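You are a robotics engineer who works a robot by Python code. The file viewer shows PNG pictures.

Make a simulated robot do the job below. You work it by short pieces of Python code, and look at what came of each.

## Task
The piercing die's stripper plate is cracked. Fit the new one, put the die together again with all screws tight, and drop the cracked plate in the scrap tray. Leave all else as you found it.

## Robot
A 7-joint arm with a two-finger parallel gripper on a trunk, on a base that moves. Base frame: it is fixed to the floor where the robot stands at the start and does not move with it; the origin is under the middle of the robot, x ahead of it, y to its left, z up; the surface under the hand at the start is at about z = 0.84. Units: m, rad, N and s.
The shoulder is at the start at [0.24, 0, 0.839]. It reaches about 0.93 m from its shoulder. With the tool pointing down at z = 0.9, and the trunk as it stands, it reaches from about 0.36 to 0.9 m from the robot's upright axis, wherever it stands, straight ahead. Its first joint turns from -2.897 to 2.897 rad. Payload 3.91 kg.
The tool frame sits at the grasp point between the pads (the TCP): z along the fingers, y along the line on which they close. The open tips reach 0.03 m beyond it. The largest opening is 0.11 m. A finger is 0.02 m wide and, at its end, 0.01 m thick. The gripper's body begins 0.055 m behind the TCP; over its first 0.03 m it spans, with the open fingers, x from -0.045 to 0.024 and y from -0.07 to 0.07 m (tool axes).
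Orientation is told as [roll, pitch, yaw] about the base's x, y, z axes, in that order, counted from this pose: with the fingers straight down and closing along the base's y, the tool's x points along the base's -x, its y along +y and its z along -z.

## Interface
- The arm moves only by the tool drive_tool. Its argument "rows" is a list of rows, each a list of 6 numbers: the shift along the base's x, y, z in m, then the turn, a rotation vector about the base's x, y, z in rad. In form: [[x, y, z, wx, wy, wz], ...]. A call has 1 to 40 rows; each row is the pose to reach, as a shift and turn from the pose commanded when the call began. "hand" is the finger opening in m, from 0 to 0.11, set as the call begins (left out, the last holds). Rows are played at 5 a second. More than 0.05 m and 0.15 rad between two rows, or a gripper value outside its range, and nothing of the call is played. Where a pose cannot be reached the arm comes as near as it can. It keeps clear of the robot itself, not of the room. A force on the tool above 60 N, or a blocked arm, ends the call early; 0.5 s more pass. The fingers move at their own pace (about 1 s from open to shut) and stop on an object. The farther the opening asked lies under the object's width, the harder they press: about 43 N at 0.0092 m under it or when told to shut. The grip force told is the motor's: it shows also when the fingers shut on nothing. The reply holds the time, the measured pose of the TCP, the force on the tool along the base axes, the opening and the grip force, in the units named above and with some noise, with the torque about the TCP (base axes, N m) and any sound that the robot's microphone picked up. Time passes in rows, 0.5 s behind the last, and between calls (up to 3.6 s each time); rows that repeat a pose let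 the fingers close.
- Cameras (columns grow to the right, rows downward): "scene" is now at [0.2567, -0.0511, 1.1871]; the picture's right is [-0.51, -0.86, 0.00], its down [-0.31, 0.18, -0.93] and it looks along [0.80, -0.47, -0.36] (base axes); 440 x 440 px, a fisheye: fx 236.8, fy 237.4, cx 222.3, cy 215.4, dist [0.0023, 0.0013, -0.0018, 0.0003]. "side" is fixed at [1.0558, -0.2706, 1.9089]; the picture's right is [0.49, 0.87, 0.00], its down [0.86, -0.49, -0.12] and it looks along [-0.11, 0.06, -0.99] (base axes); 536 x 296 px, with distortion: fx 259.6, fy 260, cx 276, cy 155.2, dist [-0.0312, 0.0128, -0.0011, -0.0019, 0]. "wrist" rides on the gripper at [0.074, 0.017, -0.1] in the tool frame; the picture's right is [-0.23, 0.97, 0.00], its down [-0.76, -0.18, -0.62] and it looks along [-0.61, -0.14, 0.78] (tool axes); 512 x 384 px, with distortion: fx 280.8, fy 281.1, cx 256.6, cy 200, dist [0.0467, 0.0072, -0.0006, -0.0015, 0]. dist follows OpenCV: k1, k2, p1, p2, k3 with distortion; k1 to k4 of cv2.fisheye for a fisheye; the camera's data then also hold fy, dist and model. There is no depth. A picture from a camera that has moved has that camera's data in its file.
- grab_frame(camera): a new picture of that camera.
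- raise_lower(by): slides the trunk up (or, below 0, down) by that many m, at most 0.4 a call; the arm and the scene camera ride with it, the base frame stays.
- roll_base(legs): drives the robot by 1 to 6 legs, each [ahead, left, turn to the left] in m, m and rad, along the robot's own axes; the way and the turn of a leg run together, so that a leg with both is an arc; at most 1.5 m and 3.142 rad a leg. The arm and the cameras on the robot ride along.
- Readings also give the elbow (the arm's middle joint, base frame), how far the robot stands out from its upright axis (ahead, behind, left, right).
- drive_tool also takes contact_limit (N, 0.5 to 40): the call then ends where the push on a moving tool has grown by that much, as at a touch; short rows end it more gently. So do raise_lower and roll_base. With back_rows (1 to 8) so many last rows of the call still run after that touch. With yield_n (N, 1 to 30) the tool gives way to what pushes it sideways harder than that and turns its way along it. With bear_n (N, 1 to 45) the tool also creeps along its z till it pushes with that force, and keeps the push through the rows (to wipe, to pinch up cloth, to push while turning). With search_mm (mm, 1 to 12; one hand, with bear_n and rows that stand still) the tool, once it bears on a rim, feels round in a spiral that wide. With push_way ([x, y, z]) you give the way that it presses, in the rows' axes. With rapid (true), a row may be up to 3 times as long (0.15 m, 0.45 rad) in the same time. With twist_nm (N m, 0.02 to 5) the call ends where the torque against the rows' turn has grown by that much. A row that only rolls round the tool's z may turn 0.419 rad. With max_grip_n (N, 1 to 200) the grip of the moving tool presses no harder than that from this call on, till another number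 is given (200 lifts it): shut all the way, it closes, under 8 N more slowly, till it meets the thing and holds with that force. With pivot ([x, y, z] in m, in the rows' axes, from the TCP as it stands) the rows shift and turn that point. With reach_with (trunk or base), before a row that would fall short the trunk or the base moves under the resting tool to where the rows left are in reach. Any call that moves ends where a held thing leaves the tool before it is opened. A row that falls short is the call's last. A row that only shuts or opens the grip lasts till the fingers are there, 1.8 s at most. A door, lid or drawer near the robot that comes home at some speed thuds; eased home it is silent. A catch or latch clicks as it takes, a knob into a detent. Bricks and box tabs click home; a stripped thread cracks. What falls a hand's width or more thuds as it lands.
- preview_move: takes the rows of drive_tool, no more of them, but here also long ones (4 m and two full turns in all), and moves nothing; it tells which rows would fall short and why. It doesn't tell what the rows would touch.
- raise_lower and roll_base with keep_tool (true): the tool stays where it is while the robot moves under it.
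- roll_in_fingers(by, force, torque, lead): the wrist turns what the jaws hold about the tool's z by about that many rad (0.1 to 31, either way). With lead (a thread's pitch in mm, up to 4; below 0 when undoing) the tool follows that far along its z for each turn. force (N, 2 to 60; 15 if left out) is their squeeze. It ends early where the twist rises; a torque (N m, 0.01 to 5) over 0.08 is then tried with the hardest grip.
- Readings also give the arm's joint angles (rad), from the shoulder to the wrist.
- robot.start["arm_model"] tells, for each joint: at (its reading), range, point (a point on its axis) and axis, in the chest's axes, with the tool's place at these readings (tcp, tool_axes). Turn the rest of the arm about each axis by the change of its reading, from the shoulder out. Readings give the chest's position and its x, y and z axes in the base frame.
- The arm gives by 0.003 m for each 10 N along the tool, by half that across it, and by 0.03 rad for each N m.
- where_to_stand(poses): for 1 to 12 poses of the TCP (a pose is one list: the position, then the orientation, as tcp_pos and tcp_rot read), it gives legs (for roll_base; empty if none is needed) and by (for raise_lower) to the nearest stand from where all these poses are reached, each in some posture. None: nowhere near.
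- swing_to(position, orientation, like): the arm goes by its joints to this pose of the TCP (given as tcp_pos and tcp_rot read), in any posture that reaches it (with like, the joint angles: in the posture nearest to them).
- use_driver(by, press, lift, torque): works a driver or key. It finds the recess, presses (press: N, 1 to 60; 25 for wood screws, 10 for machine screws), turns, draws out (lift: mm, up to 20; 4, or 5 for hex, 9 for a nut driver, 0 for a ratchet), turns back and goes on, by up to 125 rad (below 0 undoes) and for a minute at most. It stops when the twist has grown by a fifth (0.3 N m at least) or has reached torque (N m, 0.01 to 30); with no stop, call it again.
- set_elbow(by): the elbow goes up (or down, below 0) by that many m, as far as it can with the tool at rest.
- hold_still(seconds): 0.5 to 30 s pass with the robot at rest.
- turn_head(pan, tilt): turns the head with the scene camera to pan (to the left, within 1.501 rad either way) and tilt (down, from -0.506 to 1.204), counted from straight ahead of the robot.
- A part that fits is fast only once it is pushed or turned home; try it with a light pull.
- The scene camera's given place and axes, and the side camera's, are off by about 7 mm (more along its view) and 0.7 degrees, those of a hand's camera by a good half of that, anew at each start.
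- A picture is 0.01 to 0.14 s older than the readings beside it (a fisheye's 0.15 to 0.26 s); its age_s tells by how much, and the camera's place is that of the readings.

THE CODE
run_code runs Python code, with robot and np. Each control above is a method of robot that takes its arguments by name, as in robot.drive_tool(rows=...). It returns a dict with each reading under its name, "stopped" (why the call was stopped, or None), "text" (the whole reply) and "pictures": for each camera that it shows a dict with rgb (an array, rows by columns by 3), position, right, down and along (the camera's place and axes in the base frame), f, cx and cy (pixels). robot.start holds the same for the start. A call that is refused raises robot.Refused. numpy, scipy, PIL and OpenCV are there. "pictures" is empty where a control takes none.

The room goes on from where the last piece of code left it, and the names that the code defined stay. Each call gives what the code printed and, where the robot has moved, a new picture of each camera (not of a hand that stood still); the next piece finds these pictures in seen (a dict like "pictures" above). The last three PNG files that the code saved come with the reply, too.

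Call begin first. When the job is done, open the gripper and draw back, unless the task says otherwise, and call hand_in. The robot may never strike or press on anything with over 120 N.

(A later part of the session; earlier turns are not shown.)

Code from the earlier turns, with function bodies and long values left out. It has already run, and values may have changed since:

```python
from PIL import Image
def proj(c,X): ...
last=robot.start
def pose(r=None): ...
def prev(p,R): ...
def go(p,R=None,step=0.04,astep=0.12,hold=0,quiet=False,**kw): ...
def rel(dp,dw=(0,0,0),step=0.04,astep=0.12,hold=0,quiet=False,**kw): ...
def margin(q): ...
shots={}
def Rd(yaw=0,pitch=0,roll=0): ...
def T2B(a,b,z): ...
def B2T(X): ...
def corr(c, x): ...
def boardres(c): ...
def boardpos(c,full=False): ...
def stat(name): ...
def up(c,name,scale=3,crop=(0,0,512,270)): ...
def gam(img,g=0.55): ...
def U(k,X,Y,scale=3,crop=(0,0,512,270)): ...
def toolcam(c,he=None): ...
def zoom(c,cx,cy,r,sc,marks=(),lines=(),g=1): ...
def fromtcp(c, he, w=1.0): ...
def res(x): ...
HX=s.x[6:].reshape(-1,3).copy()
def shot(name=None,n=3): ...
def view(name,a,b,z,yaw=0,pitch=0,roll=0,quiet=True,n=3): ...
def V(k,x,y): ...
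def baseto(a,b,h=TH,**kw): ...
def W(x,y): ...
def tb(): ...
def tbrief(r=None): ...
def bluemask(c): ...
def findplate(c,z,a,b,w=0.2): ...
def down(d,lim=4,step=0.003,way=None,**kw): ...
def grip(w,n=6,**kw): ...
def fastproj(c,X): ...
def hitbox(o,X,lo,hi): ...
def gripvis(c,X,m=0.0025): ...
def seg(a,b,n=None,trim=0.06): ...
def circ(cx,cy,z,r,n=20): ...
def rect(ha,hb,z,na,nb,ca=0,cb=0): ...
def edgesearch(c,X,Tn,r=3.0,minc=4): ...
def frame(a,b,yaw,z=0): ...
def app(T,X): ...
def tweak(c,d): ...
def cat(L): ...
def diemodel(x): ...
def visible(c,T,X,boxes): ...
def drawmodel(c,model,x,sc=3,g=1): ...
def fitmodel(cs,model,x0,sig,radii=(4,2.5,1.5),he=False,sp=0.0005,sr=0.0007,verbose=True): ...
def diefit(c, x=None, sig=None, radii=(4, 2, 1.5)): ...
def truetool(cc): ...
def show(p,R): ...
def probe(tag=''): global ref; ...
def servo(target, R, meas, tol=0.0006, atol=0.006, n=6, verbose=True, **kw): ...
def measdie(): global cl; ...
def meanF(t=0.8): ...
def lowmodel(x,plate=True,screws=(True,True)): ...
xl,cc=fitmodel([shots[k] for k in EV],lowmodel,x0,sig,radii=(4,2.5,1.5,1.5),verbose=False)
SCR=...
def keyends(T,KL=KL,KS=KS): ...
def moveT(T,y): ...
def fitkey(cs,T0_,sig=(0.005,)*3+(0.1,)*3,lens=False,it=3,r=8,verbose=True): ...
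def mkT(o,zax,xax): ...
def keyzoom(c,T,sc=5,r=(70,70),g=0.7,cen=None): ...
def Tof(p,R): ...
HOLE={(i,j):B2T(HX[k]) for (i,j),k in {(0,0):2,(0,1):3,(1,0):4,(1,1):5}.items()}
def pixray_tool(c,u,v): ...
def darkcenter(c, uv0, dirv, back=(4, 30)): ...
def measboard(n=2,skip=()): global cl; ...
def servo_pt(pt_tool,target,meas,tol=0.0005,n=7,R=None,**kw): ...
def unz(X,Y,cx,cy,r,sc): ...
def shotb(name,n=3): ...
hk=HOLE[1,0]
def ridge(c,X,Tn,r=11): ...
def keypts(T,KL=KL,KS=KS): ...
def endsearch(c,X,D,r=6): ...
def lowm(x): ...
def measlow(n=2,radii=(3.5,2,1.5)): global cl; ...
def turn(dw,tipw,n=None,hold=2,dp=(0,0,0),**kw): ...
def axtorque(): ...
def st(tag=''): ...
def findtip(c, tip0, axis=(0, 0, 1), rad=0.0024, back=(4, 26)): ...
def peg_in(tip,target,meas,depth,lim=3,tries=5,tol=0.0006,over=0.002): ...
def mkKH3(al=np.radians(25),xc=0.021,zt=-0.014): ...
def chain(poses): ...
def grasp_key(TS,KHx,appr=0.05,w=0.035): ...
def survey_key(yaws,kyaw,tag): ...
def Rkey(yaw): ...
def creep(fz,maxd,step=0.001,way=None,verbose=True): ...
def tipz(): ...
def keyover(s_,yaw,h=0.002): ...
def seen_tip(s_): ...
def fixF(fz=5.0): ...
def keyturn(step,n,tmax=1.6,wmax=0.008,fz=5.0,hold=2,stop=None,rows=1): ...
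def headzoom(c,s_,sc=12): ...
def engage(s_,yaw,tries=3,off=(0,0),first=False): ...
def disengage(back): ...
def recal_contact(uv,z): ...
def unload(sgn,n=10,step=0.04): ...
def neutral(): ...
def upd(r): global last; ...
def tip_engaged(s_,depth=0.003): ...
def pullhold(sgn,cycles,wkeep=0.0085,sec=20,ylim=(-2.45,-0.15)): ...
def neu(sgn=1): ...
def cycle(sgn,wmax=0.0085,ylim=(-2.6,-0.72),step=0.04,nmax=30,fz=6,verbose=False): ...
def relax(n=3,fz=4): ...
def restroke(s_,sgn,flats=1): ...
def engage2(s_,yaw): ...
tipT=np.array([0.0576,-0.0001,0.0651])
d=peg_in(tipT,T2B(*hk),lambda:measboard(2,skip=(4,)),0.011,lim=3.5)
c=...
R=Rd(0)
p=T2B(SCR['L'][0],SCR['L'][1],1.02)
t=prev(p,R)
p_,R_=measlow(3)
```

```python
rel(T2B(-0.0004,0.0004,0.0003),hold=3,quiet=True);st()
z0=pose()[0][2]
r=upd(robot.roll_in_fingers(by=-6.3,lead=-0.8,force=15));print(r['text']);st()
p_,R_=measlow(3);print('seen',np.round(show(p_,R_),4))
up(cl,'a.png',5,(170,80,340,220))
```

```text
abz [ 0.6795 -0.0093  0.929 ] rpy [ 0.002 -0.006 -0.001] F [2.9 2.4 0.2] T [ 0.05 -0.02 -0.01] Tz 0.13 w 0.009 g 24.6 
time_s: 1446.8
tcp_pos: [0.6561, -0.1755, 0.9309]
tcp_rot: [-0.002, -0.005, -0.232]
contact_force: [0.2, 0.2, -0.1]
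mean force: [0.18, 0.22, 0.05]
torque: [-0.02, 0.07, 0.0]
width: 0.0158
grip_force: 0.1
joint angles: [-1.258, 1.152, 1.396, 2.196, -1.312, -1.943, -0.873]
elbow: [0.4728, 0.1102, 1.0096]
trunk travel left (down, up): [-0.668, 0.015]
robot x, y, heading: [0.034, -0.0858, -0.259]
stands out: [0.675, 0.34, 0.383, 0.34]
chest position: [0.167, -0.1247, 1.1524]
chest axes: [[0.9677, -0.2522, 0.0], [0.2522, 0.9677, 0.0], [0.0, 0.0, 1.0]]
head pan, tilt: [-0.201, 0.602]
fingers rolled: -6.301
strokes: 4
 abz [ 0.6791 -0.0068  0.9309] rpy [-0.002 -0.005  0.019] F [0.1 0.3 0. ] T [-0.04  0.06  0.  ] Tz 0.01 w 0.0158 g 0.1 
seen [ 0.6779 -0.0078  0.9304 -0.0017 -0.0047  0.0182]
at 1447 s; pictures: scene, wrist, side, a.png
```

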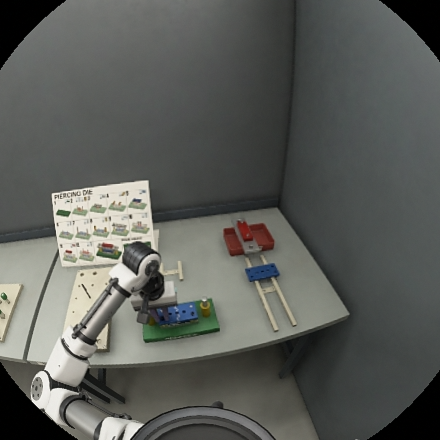

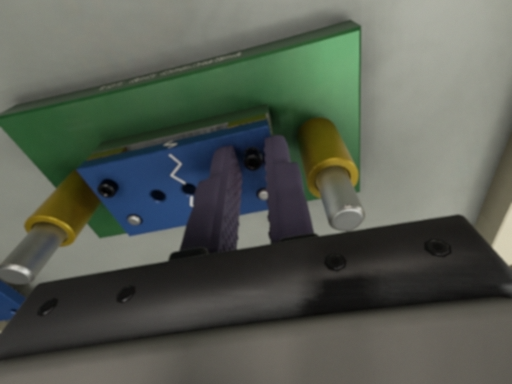

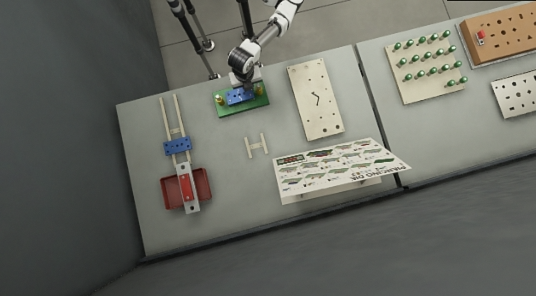

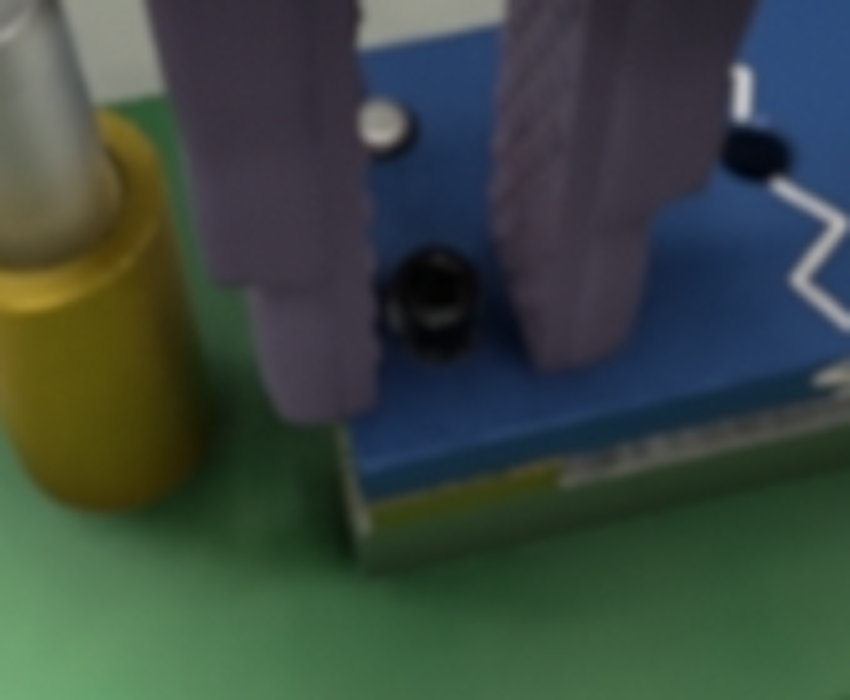

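```python
def rollrep():
    print([l for l in last['text'].split('\n') if not any(l.startswith(s) for s in ('tcp_','contact','torque','joint','trunk','robot x','stands','chest','head pan'))]);st()
shots['rollL1']=cl
r=upd(robot.roll_in_fingers(by=-18.8,lead=-0.8,force=15));rollrep()
p_,R_=measlow(3);print('seen',np.round(show(p_,R_),4))
up(cl,'a.png',5,(170,80,340,220))
```

```text
['time_s: 1513.3', 'mean force: [-0.05, 0.06, -0.12]', 'width: 0.0167', 'grip_force: 0.0', 'elbow: [0.4744, 0.0988, 0.9954]', 'fingers rolled: -17.453', 'strokes: 7']
 abz [ 0.6783 -0.0082  0.9327] rpy [ 0.002 -0.011  1.762] F [-0.1  0.  -0.1] T [0.02 0.01 0.01] Tz 0.01 w 0.0167 g 0.0 
seen [ 0.6786 -0.0073  0.9324  0.0024 -0.011   1.7621]
at 1513 s; pictures: scene, wrist, side, a.png
```

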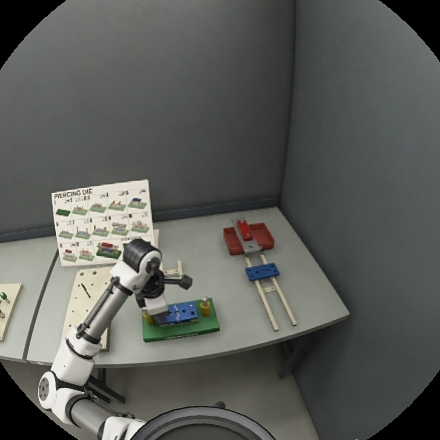

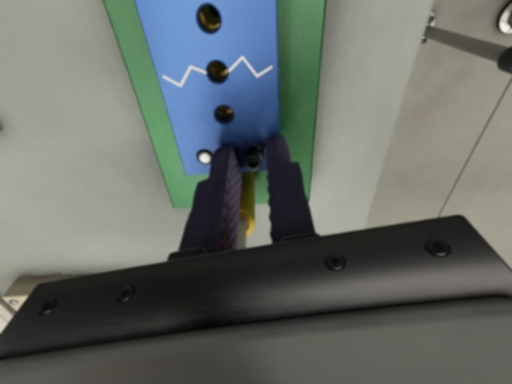

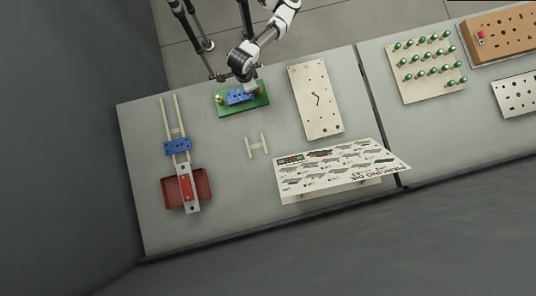

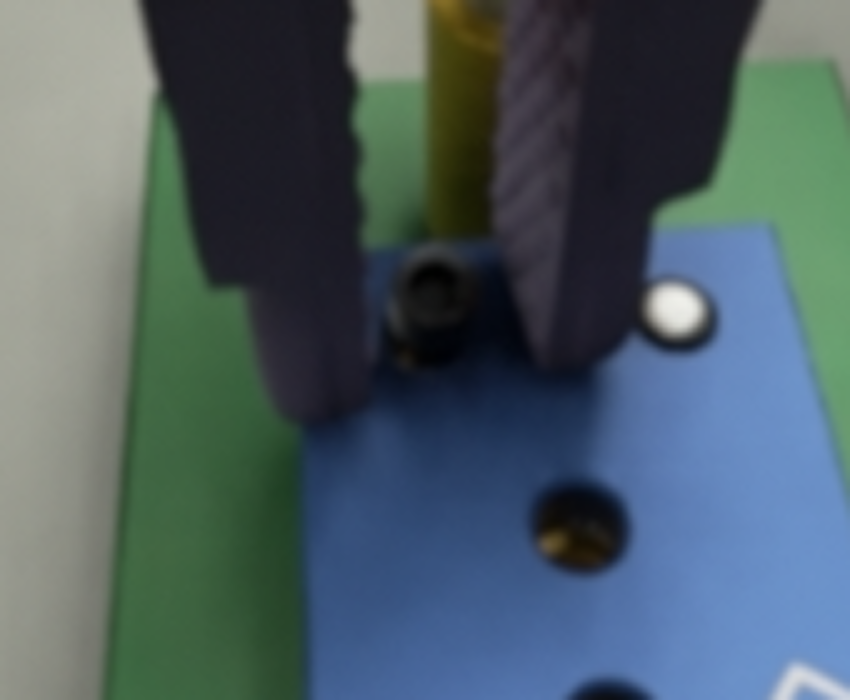

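```python
tot=6.3+17.45
r=upd(robot.roll_in_fingers(by=-18.8,lead=-0.8,force=15));rollrep()
p_,R_=measlow(3);print('seen',np.round(show(p_,R_),4))
up(cl,'a.png',5,(170,80,340,220))
```

```text
['time_s: 1529.2', 'width: 0.0086', 'grip_force: 23.9', 'elbow: [0.4783, 0.1177, 1.0252]', 'fingers rolled: -3.142', 'strokes: 2', 'stopped: it has come off its thread and is still held']
 abz [ 0.6795 -0.0078  0.9375] rpy [ 0.003 -0.009  1.763] F [-0.4 -1.2  0. ] T [-0.01  0.02  0.  ] Tz 0.04 w 0.0086 g 23.9 it has come off its thread and is still held
seen [ 0.6791 -0.0069  0.9372  0.0035 -0.009   1.762 ]
at 1529 s; pictures: scene, wrist, side, a.png
```

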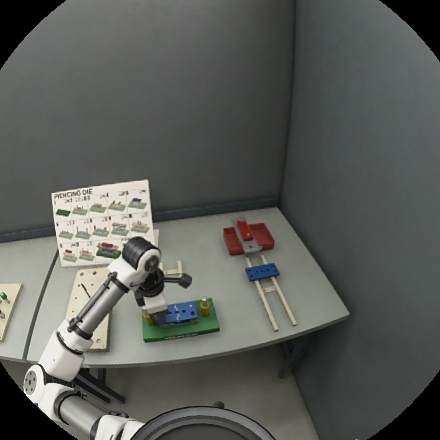

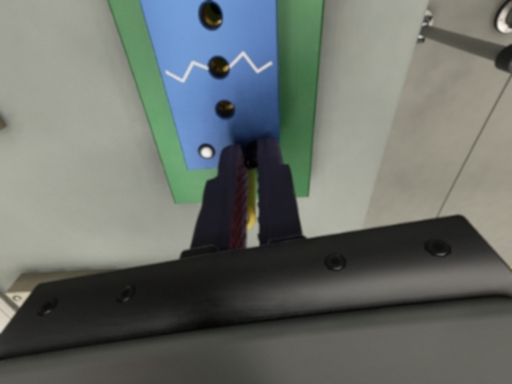

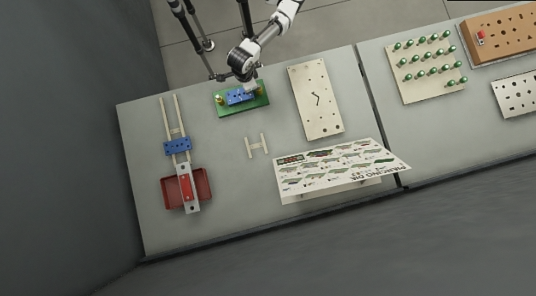

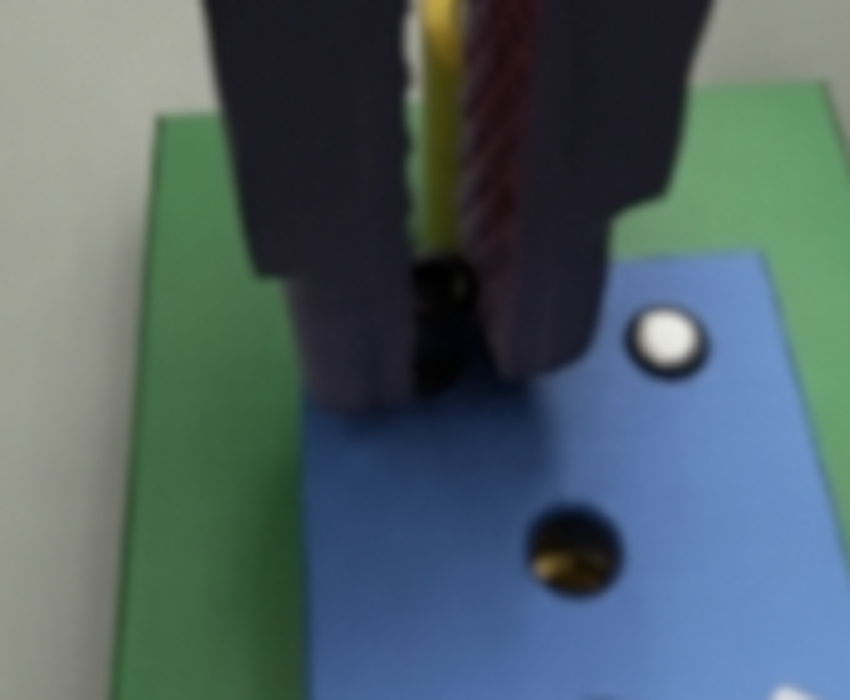

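```python
pL_out=pose();seenL_out=(p_,R_)
for i in range(4):
    rel([0,0,0.008],step=0.002,hold=2,quiet=True,contact_limit=5);st(i)
    if last['stopped']: break
p_,R_=measlow(3);print('seen',np.round(show(p_,R_),4))
up(cl,'a.png',5,(170,60,340,220))
```

```text
0 abz [ 0.6779 -0.0084  0.9459] rpy [ 0.003 -0.011  1.763] F [ 0.5  0.2 -0.2] T [ 0.   -0.01  0.03] Tz 0.00 w 0.0086 g 24.3 
1 abz [ 0.6792 -0.007   0.9552] rpy [ 0.003 -0.011  1.763] F [-0.4 -0.1 -0.4] T [-0.06  0.02 -0.02] Tz 0.00 w 0.0086 g 24.1 
2 abz [ 0.6759 -0.0074  0.9609] rpy [ 0.003 -0.011  1.763] F [ 0.   0.2 -0.5] T [ 0.02 -0.01 -0.01] Tz -0.01 w 0.0086 g 24.3 
3 abz [ 0.6778 -0.0082  0.9695] rpy [ 0.003 -0.011  1.763] F [ 0.3 -0.2 -0.1] T [-0.    0.02 -0.02] Tz -0.04 w 0.0086 g 23.8 
seen [ 0.6793 -0.0077  0.9686  0.0034 -0.011   1.7627]
at 1535 s; pictures: scene, wrist, side, a.png
```

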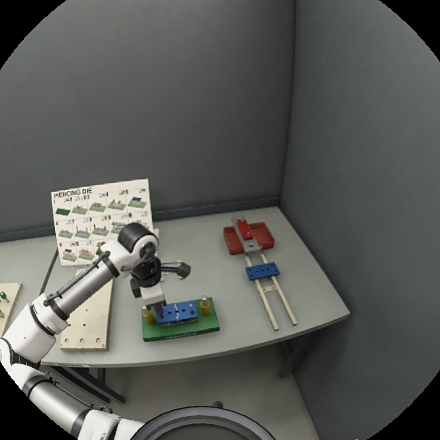

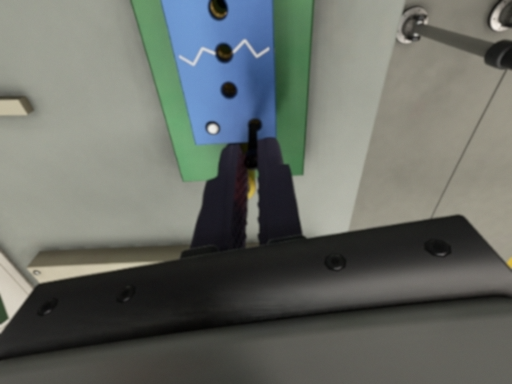

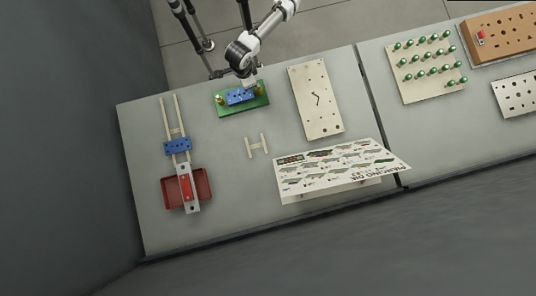

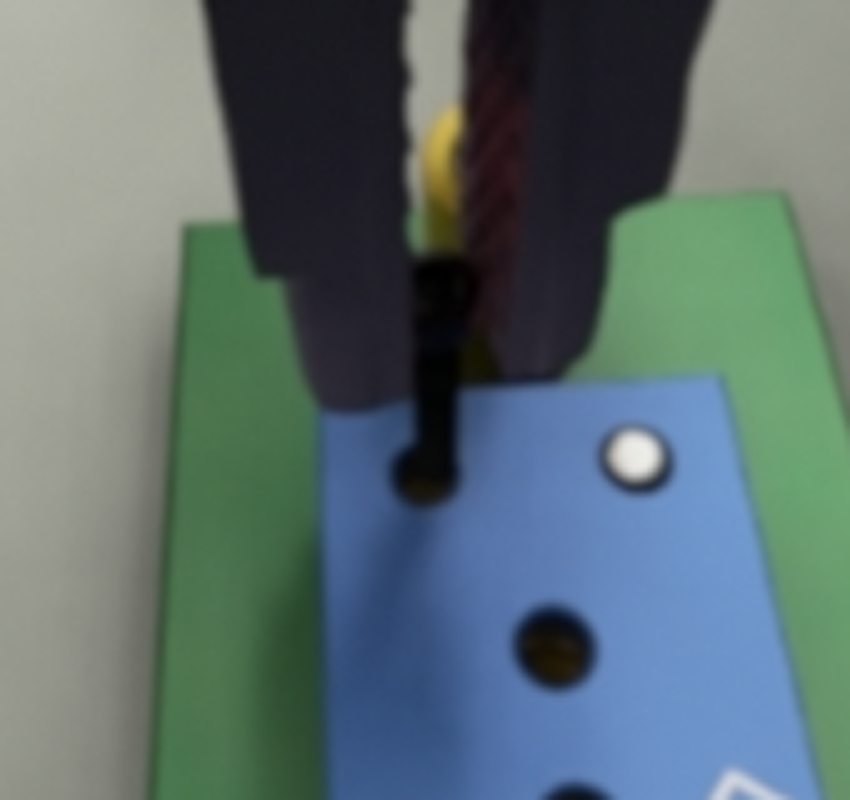

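```python
for i in range(2):
    rel([0,0,0.012],step=0.003,hold=2,quiet=True,contact_limit=5);st(i)
p_,R_=measlow(3);print('seen',np.round(show(p_,R_),4))
up(cl,'a.png',5,(170,60,340,220))
tc=toolcam(cl)
for L in (0.03,0.04,0.05,0.055,0.06,0.065): print(L,proj(tc,[[0,0,L]]))
print(findtip(cl,np.array([0,0,0.06]),(0,0,1),rad=0.0025,back=(3,12)))
```

```text
0 abz [ 0.6774 -0.008   0.9823] rpy [ 0.003 -0.011  1.763] F [0.1 0.2 0.2] T [-0.01  0.01  0.01] Tz 0.00 w 0.0086 g 23.8 
1 abz [ 0.6779 -0.0082  0.9937] rpy [ 0.003 -0.011  1.763] F [ 0.1 -0.1 -0. ] T [-0.04 -0.01  0.03] Tz 0.03 w 0.0086 g 24.0 
seen [ 0.6784 -0.008   0.9933  0.0036 -0.0106  1.7622]
0.03 [[252.2621 156.128 ]]
0.04 [[252.4057 147.2903]]
0.05 [[252.5351 139.2502]]
0.055 [[252.5952 135.4958]]
0.06 [[252.6525 131.9028]]
0.065 [[252.7072 128.4611]]
(array([0.0036, 0.0008, 0.06  ]), array([252.6249, 126.3809]), np.float64(8.5257857888937))
at 1538 s; pictures: scene, wrist, side, a.png
```

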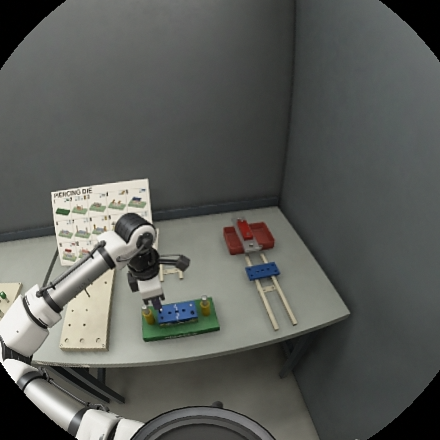

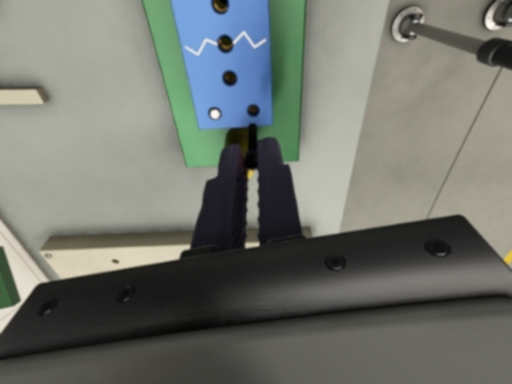

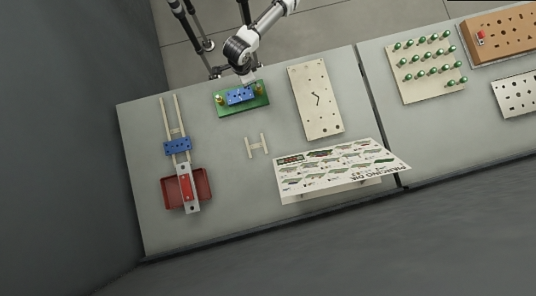

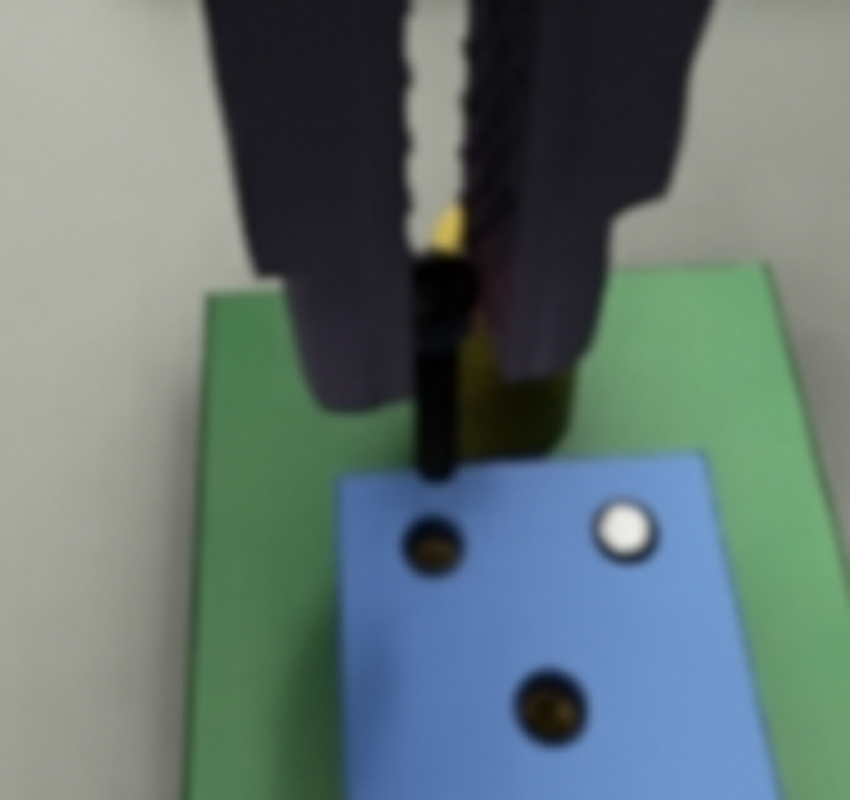

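```python
print(np.round([B2T(x) for x in HX],4))
rel([0,0,0.03],quiet=True)
R=Rd(0.0);h=np.array([HOLE[0,1][0],HOLE[0,1][1],0.8649]);print(HOLE[0,1],HOLE[1,1])
go(T2B(0.70,0.10,1.04),Rd(0.8),quiet=True)
p=T2B(h[0],h[1],1.04);t=prev(p,R);print(t);assert 'every row' in t
go(p,R,quiet=True)
go(T2B(h[0],h[1],0.8649+0.0655+0.012),R,step=0.015,hold=3,contact_limit=4)
p_,R_=measboard(3,skip=(4,));print(cl['nfit'],'seen',np.round(show(p_,R_),4))
print(findtip(cl,np.array([0,0,0.0655]),(0,0,1),rad=0.0025,back=(3,12)))
up(cl,'a.png',3)
```

```text
[[0.6937 0.2492 0.865 ]
 [0.6937 0.3043 0.8653]
 [0.7499 0.2493 0.8651]
 [0.7498 0.3045 0.8651]
 [0.8061 0.2493 0.8649]
 [0.806  0.3047 0.8652]
 [0.8626 0.1941 0.8645]
 [0.8623 0.2494 0.8647]
 [0.8626 0.3048 0.8643]
 [0.9187 0.2494 0.8644]
 [0.9185 0.3047 0.8645]]
[0.7498 0.3045 0.8651] [0.806  0.3047 0.8652]
every row is in reach
t 1546.8 abz [0.7532 0.3049 0.9408] rpy [0.002 0.004 0.004] F [-0.2 -0.4  0. ] T [-0.01  0.03 -0.01] w 0.0086 g 24.4 stop None
    mean force: [-0.3, 0.36, -0.19]
3 seen [0.7522 0.3051 0.9393 0.0017 0.0039 0.0048]
(array([0.006 , 0.0015, 0.0655]), array([252.7528, 118.7808]), np.float64(8.71796640008688))
at 1547 s; pictures: scene, wrist, side, a.png
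```

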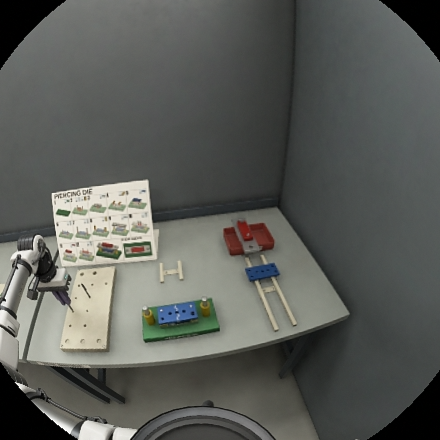

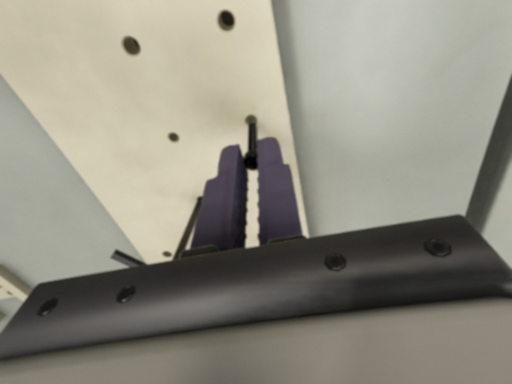

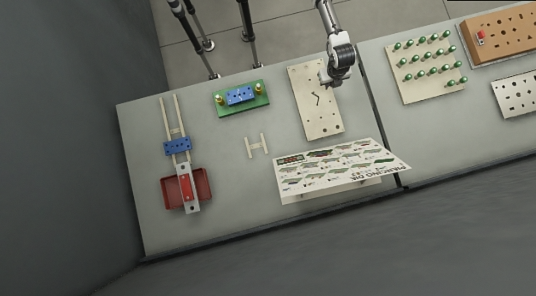

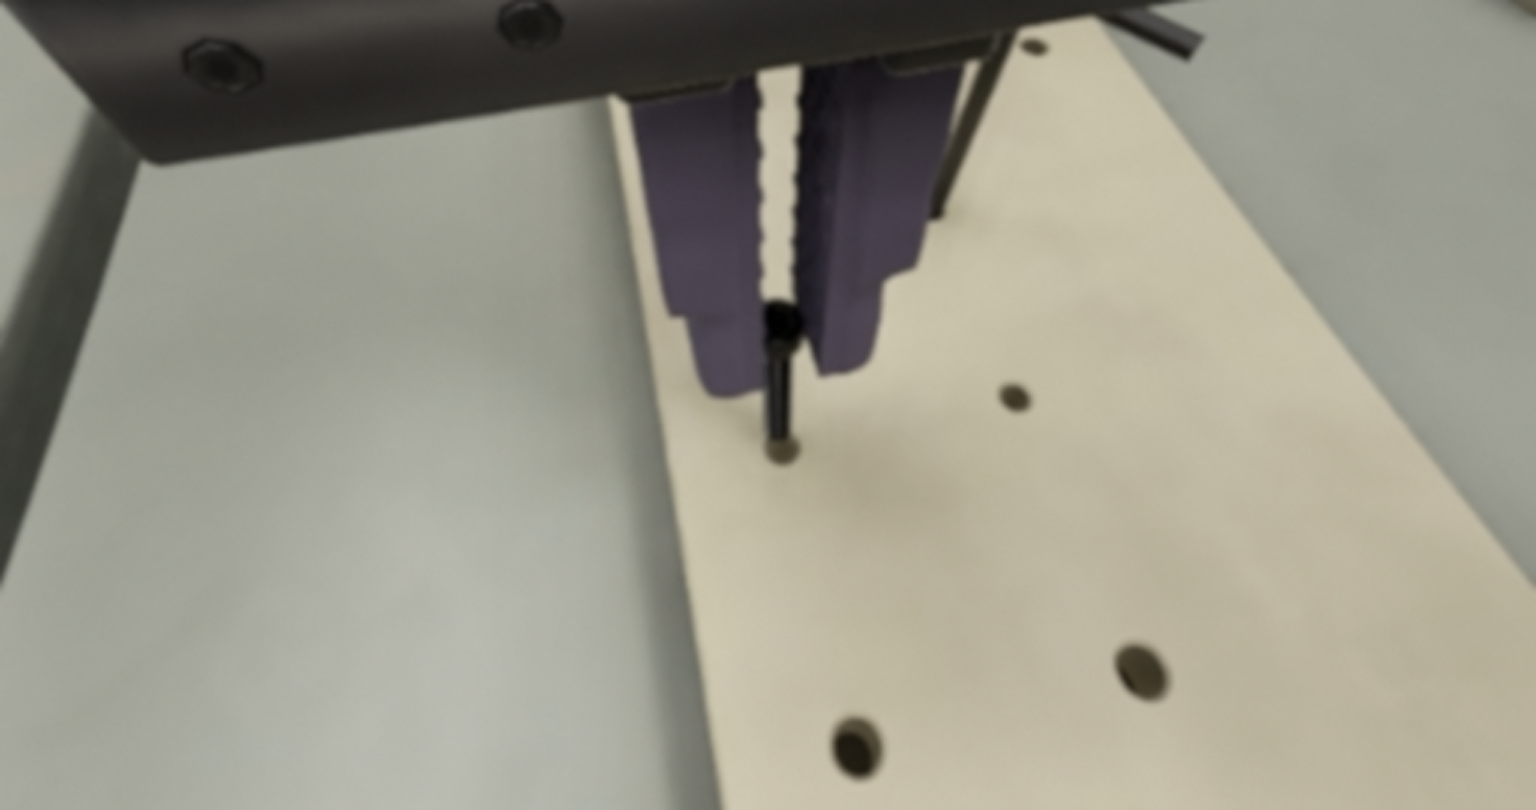

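```python
rel(T2B(-0.016,-0.003,-0.005),step=0.006,hold=2,quiet=True,contact_limit=4)
creep(1.0,0.009,step=0.0008)
p_,R_=measboard(4,skip=(4,));print(cl['nfit'],'seen',np.round(show(p_,R_),4));st()
t_,ue,w_=findtip(cl,np.array([0,0,0.0655]),(0,0,1),rad=0.0025,back=(3,12));print(t_,ue)
tipS,X=recal_contact(ue,0.8651);print(tipS,X)
up(cl,'a.png',5,(170,60,340,220))
rel([0,0,0.004],hold=1,quiet=True)
```

```text
[0.736  0.3014 0.9365] [0.1 0.  2.1]
3 seen [0.7361 0.3027 0.9353 0.0021 0.004  0.004 ]
 abz [0.736  0.3014 0.9365] rpy [0.002 0.004 0.004] F [0.1 0.  2.1] T [-0.   -0.02  0.01] Tz 0.01 w 0.0086 g 24.4 
[0.001  0.0003 0.0655] [252.8061 126.5327]
[-0.001  -0.0002  0.0702] [0.7368 0.3026 0.8651]
at 1550 s; pictures: scene, wrist, side, a.png
```

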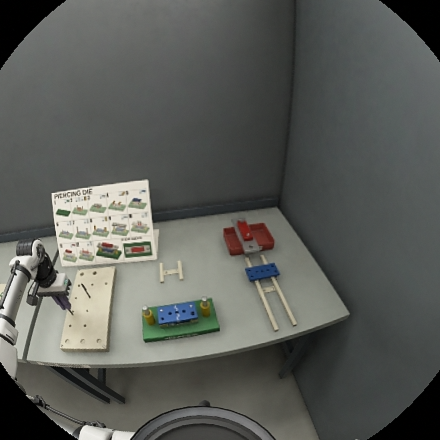

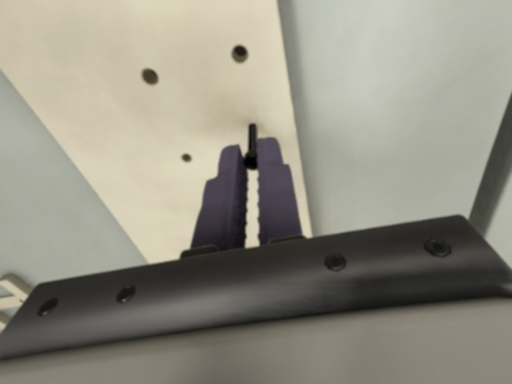

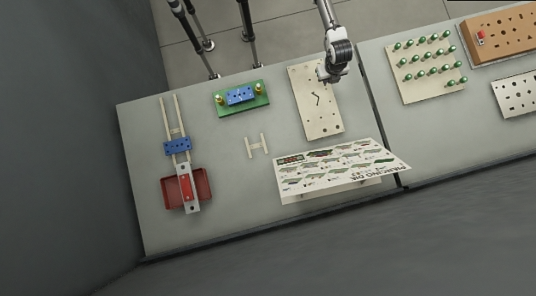

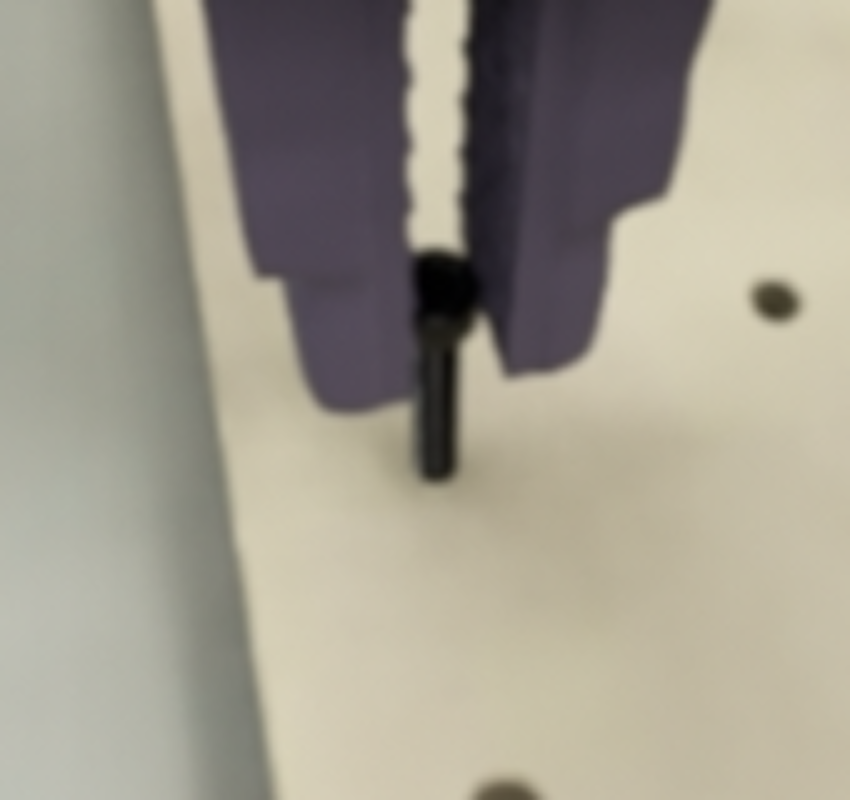

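```python
tipS=np.array([-0.001,-0.0002,0.0705])
mb=lambda:measboard(2,skip=(3,4))
go(T2B(*HOLE[0,1])+[0,0,0.004]-pose()[1]@tipS,Rd(0),step=0.01,hold=3,quiet=True)
d=peg_in(tipS,T2B(*HOLE[0,1]),mb,0.011,lim=3,tol=0.0005)
st();c=shot('tmp',2);up(c,'a.png',5,(170,60,340,220))
```

```text
point err mm [-0.16  0.72 -1.94]
   point err mm [0.93 0.4  0.11]
   point err mm [ 0.67 -0.56  0.16]
   point err mm [-0.38 -0.35 -0.83]
   point err mm [-0.13  0.69 -0.83]
  try 0 depth 1.8 [-0.1  0.4 -0.3] False
  depth 15.2 False
 abz [0.7492 0.3049 0.9204] rpy [-0.001 -0.006 -0.001] F [ 0.7 -0.2 -0.2] T [-0.04 -0.01 -0.02] Tz -0.03 w 0.0086 g 23.8
at 1559 s; pictures: scene, wrist, side, a.png
```

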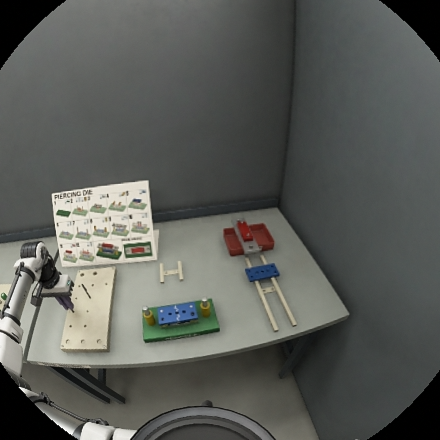

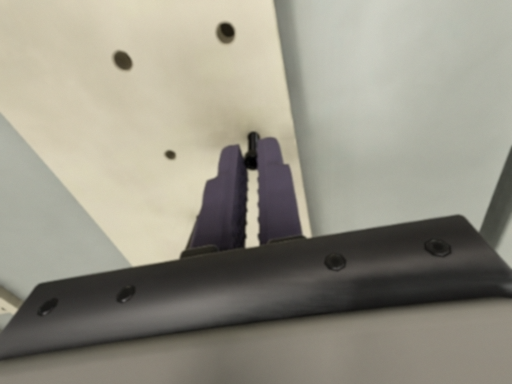

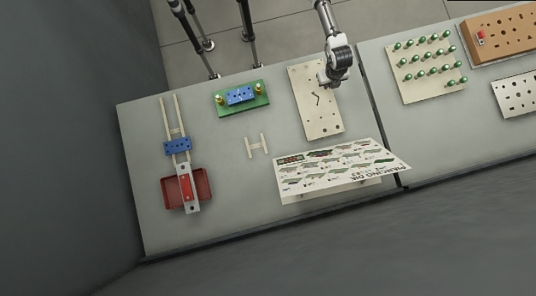

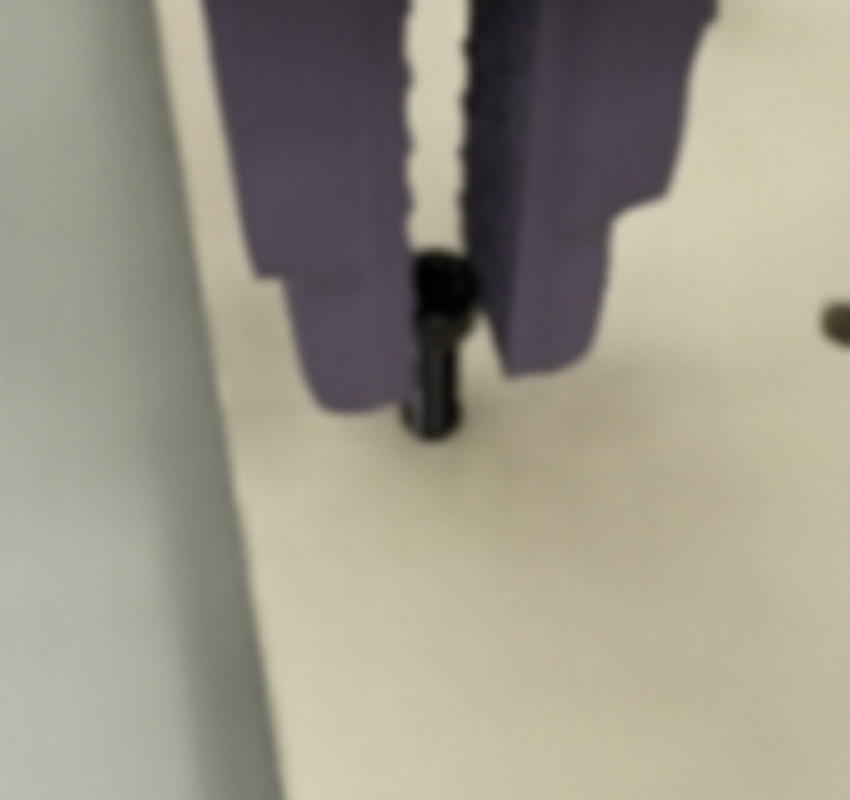

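```python
hit=creep(1.0,0.014,step=0.0014)
p,R=pose();print('depth',0.8651-(p+R@tipS)[2],hit)
PARK={'L':(pose(),mb())}
if hit:
    grip(0.018,5)
    c=shot('parkL',3);up(c,'a.png',5,(170,60,340,220))
    rel([0,0,0.02],step=0.005,hold=2,contact_limit=4)
    c=shot('parkL2',3);up(c,'b.png',5,(170,60,340,220))
```

```text
[0.749  0.3052 0.92  ] [-0.  -0.  -0.2]
    [0.7488 0.3055 0.9172] [ 0.1 -0.1 -0.1]
    [0.7501 0.3039 0.9143] [ 0.1  0.1 -0. ]
    [0.7501 0.3062 0.9148] [ 0.3 -0.1  0.1]
    [0.7482 0.3054 0.9145] [-0.2 -0.6  2.5]
depth 0.02109249579407768 True
t 1565.6 abz [0.7499 0.3066 0.9138] rpy [-0.001 -0.006 -0.001] F [-0.8 -0.  -0.6] T [0.   0.   0.02] w 0.0187 g 0.0 stop None
    mean force: [-0.25, 0.1, 0.74]
t 1567.0 abz [0.7494 0.3051 0.9331] rpy [-0.001 -0.006 -0.001] F [-0.1 -0.8  0.2] T [ 0.02  0.   -0.02] w 0.0187 g 0.1 stop None
    mean force: [-0.04, 0.22, 0.06]
at 1567 s; pictures: scene, wrist, side, a.png, b.png
```

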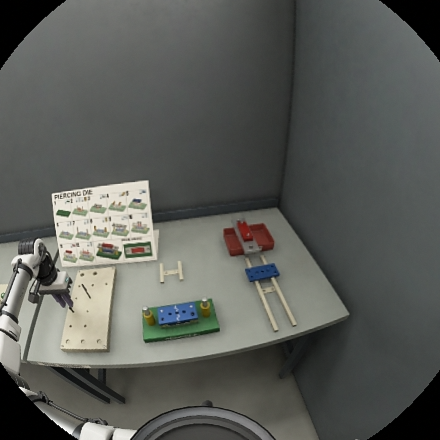

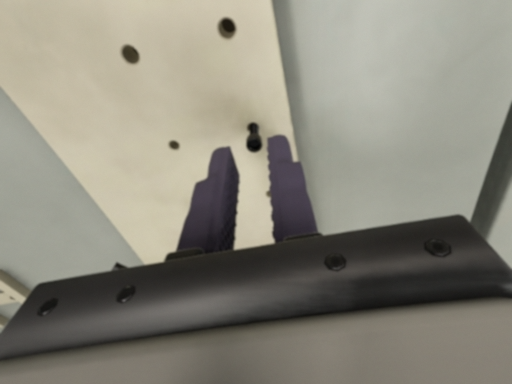

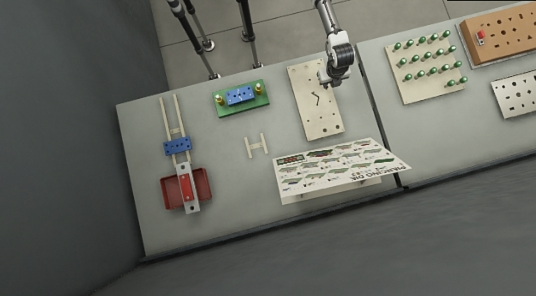

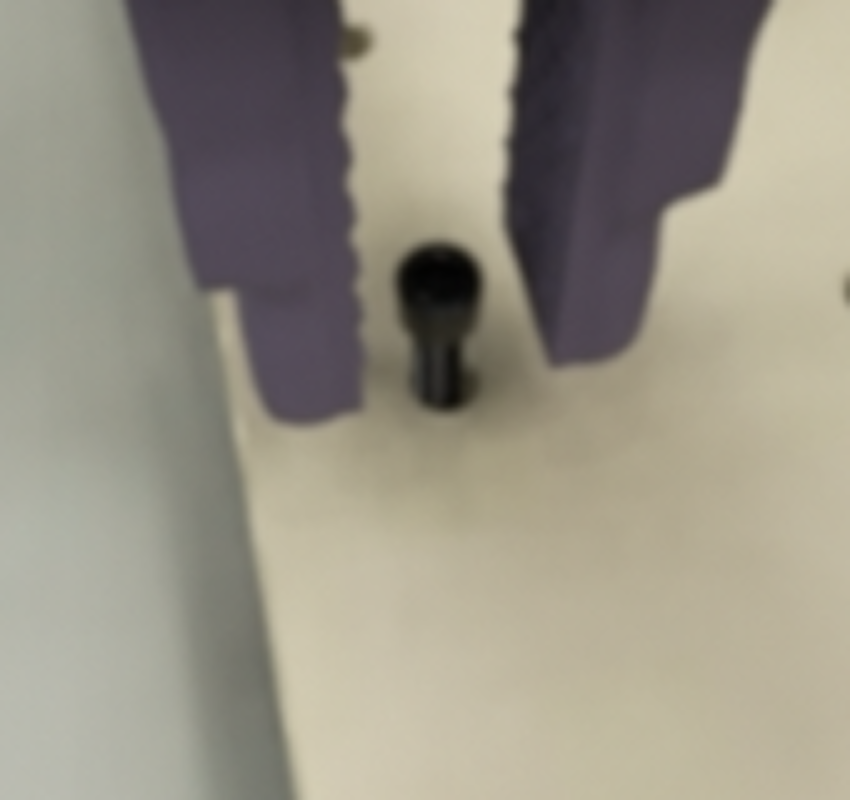

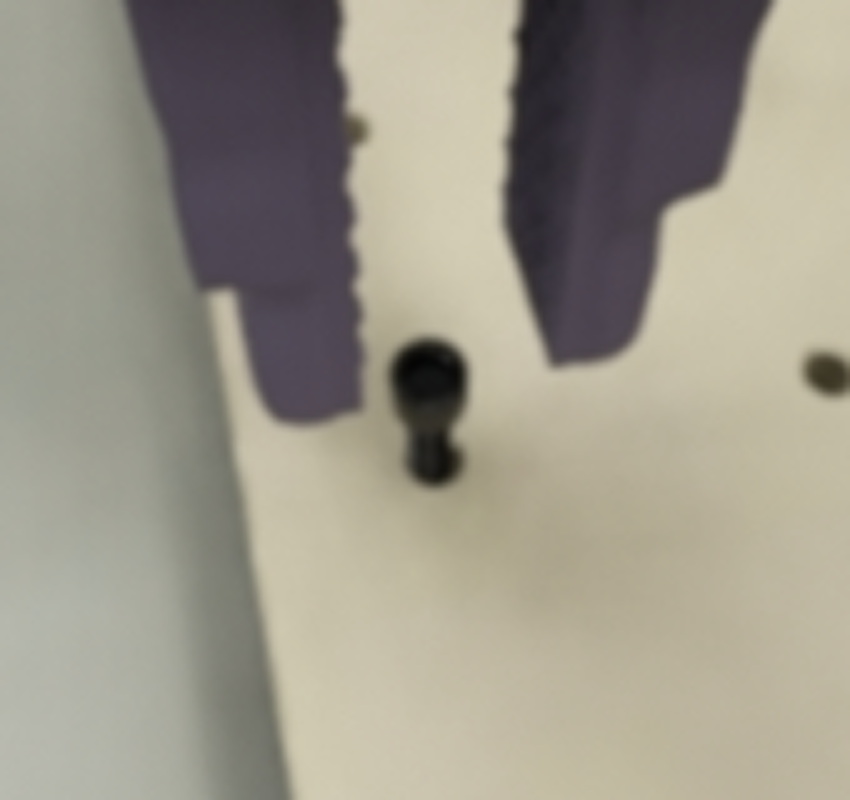

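```python
rel([0,0,0.10],step=0.03,quiet=True)
R=Rd(0);p=T2B(SCR['R'][0],SCR['R'][1],1.03);t=prev(p,R);print(t);assert 'every row' in t
go(p,R,hand=0.018,quiet=True)
go(T2B(SCR['R'][0],SCR['R'][1],0.95),R,step=0.015,hold=3,contact_limit=5)
servo(T2B(SCR['R'][0],SCR['R'][1],0.936),R,measlow,tol=0.0008,n=4)
Image.fromarray(drawmodel(cl,lowm,xl,3)).save('a.png')
creep(1.2,0.012,step=0.001)
rel([0,0,0.0012],hold=3,quiet=True);st()
grip(0.0,8,max_grip_n=12);st();p_,R_=measlow(3);print('seen',np.round(show(p_,R_),4))
up(cl,'b.png',5,(170,80,340,220));print(last['elbow'])
```

```text
every row is in reach
t 1575.1 abz [ 0.679  -0.0921  0.9527] rpy [-0.005  0.004 -0.002] F [-0.2  0.6  0. ] T [-0.02  0.   -0.03] w 0.0187 g 0.1 stop None
    mean force: [0.06, 0.21, 0.21]
   servo err mm [ -0.56  -0.62 -17.75] mrad [ 4.8 -3.8  3.3]
   servo err mm [-0.23 -0.19  1.04] mrad [ 4.3 -4.5  2.8]
    [ 0.6795 -0.0916  0.9338] [-0.1  0.3 -0.3]
    [ 0.6806 -0.0922  0.9308] [ 0.4 -0.  -0.1]
    [ 0.6804 -0.0918  0.9308] [-0.4  0.   0.2]
    [ 0.6803 -0.0922  0.9289] [-0.   0.1 -0.1]
    [ 0.6802 -0.092   0.929 ] [0.5 1.4 1.7]
 abz [ 0.6801 -0.0922  0.929 ] rpy [-0.003  0.002 -0.002] F [0.5 1.3 1.8] T [ 0.06 -0.02  0.02] Tz 0.09 w 0.0185 g 0.2 
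t 1585.0 abz [ 0.6798 -0.0932  0.9287] rpy [-0.003  0.002 -0.004] F [-0.7 -0.7 -0.1] T [-0.    0.02  0.01] w 0.0084 g 23.4 stop None
    mean force: [-0.19, -0.74, 0.22]
 abz [ 0.6798 -0.0932  0.9287] rpy [-0.003  0.002 -0.004] F [-0.  -0.8  0.2] T [-0.    0.02  0.01] Tz -0.03 w 0.0084 g 23.4 
seen [ 0.6791 -0.0942  0.9304 -0.0029  0.0025 -0.0049]
[0.5353, 0.0902, 1.129]
at 1585 s; pictures: scene, wrist, side, a.png, b.png
```

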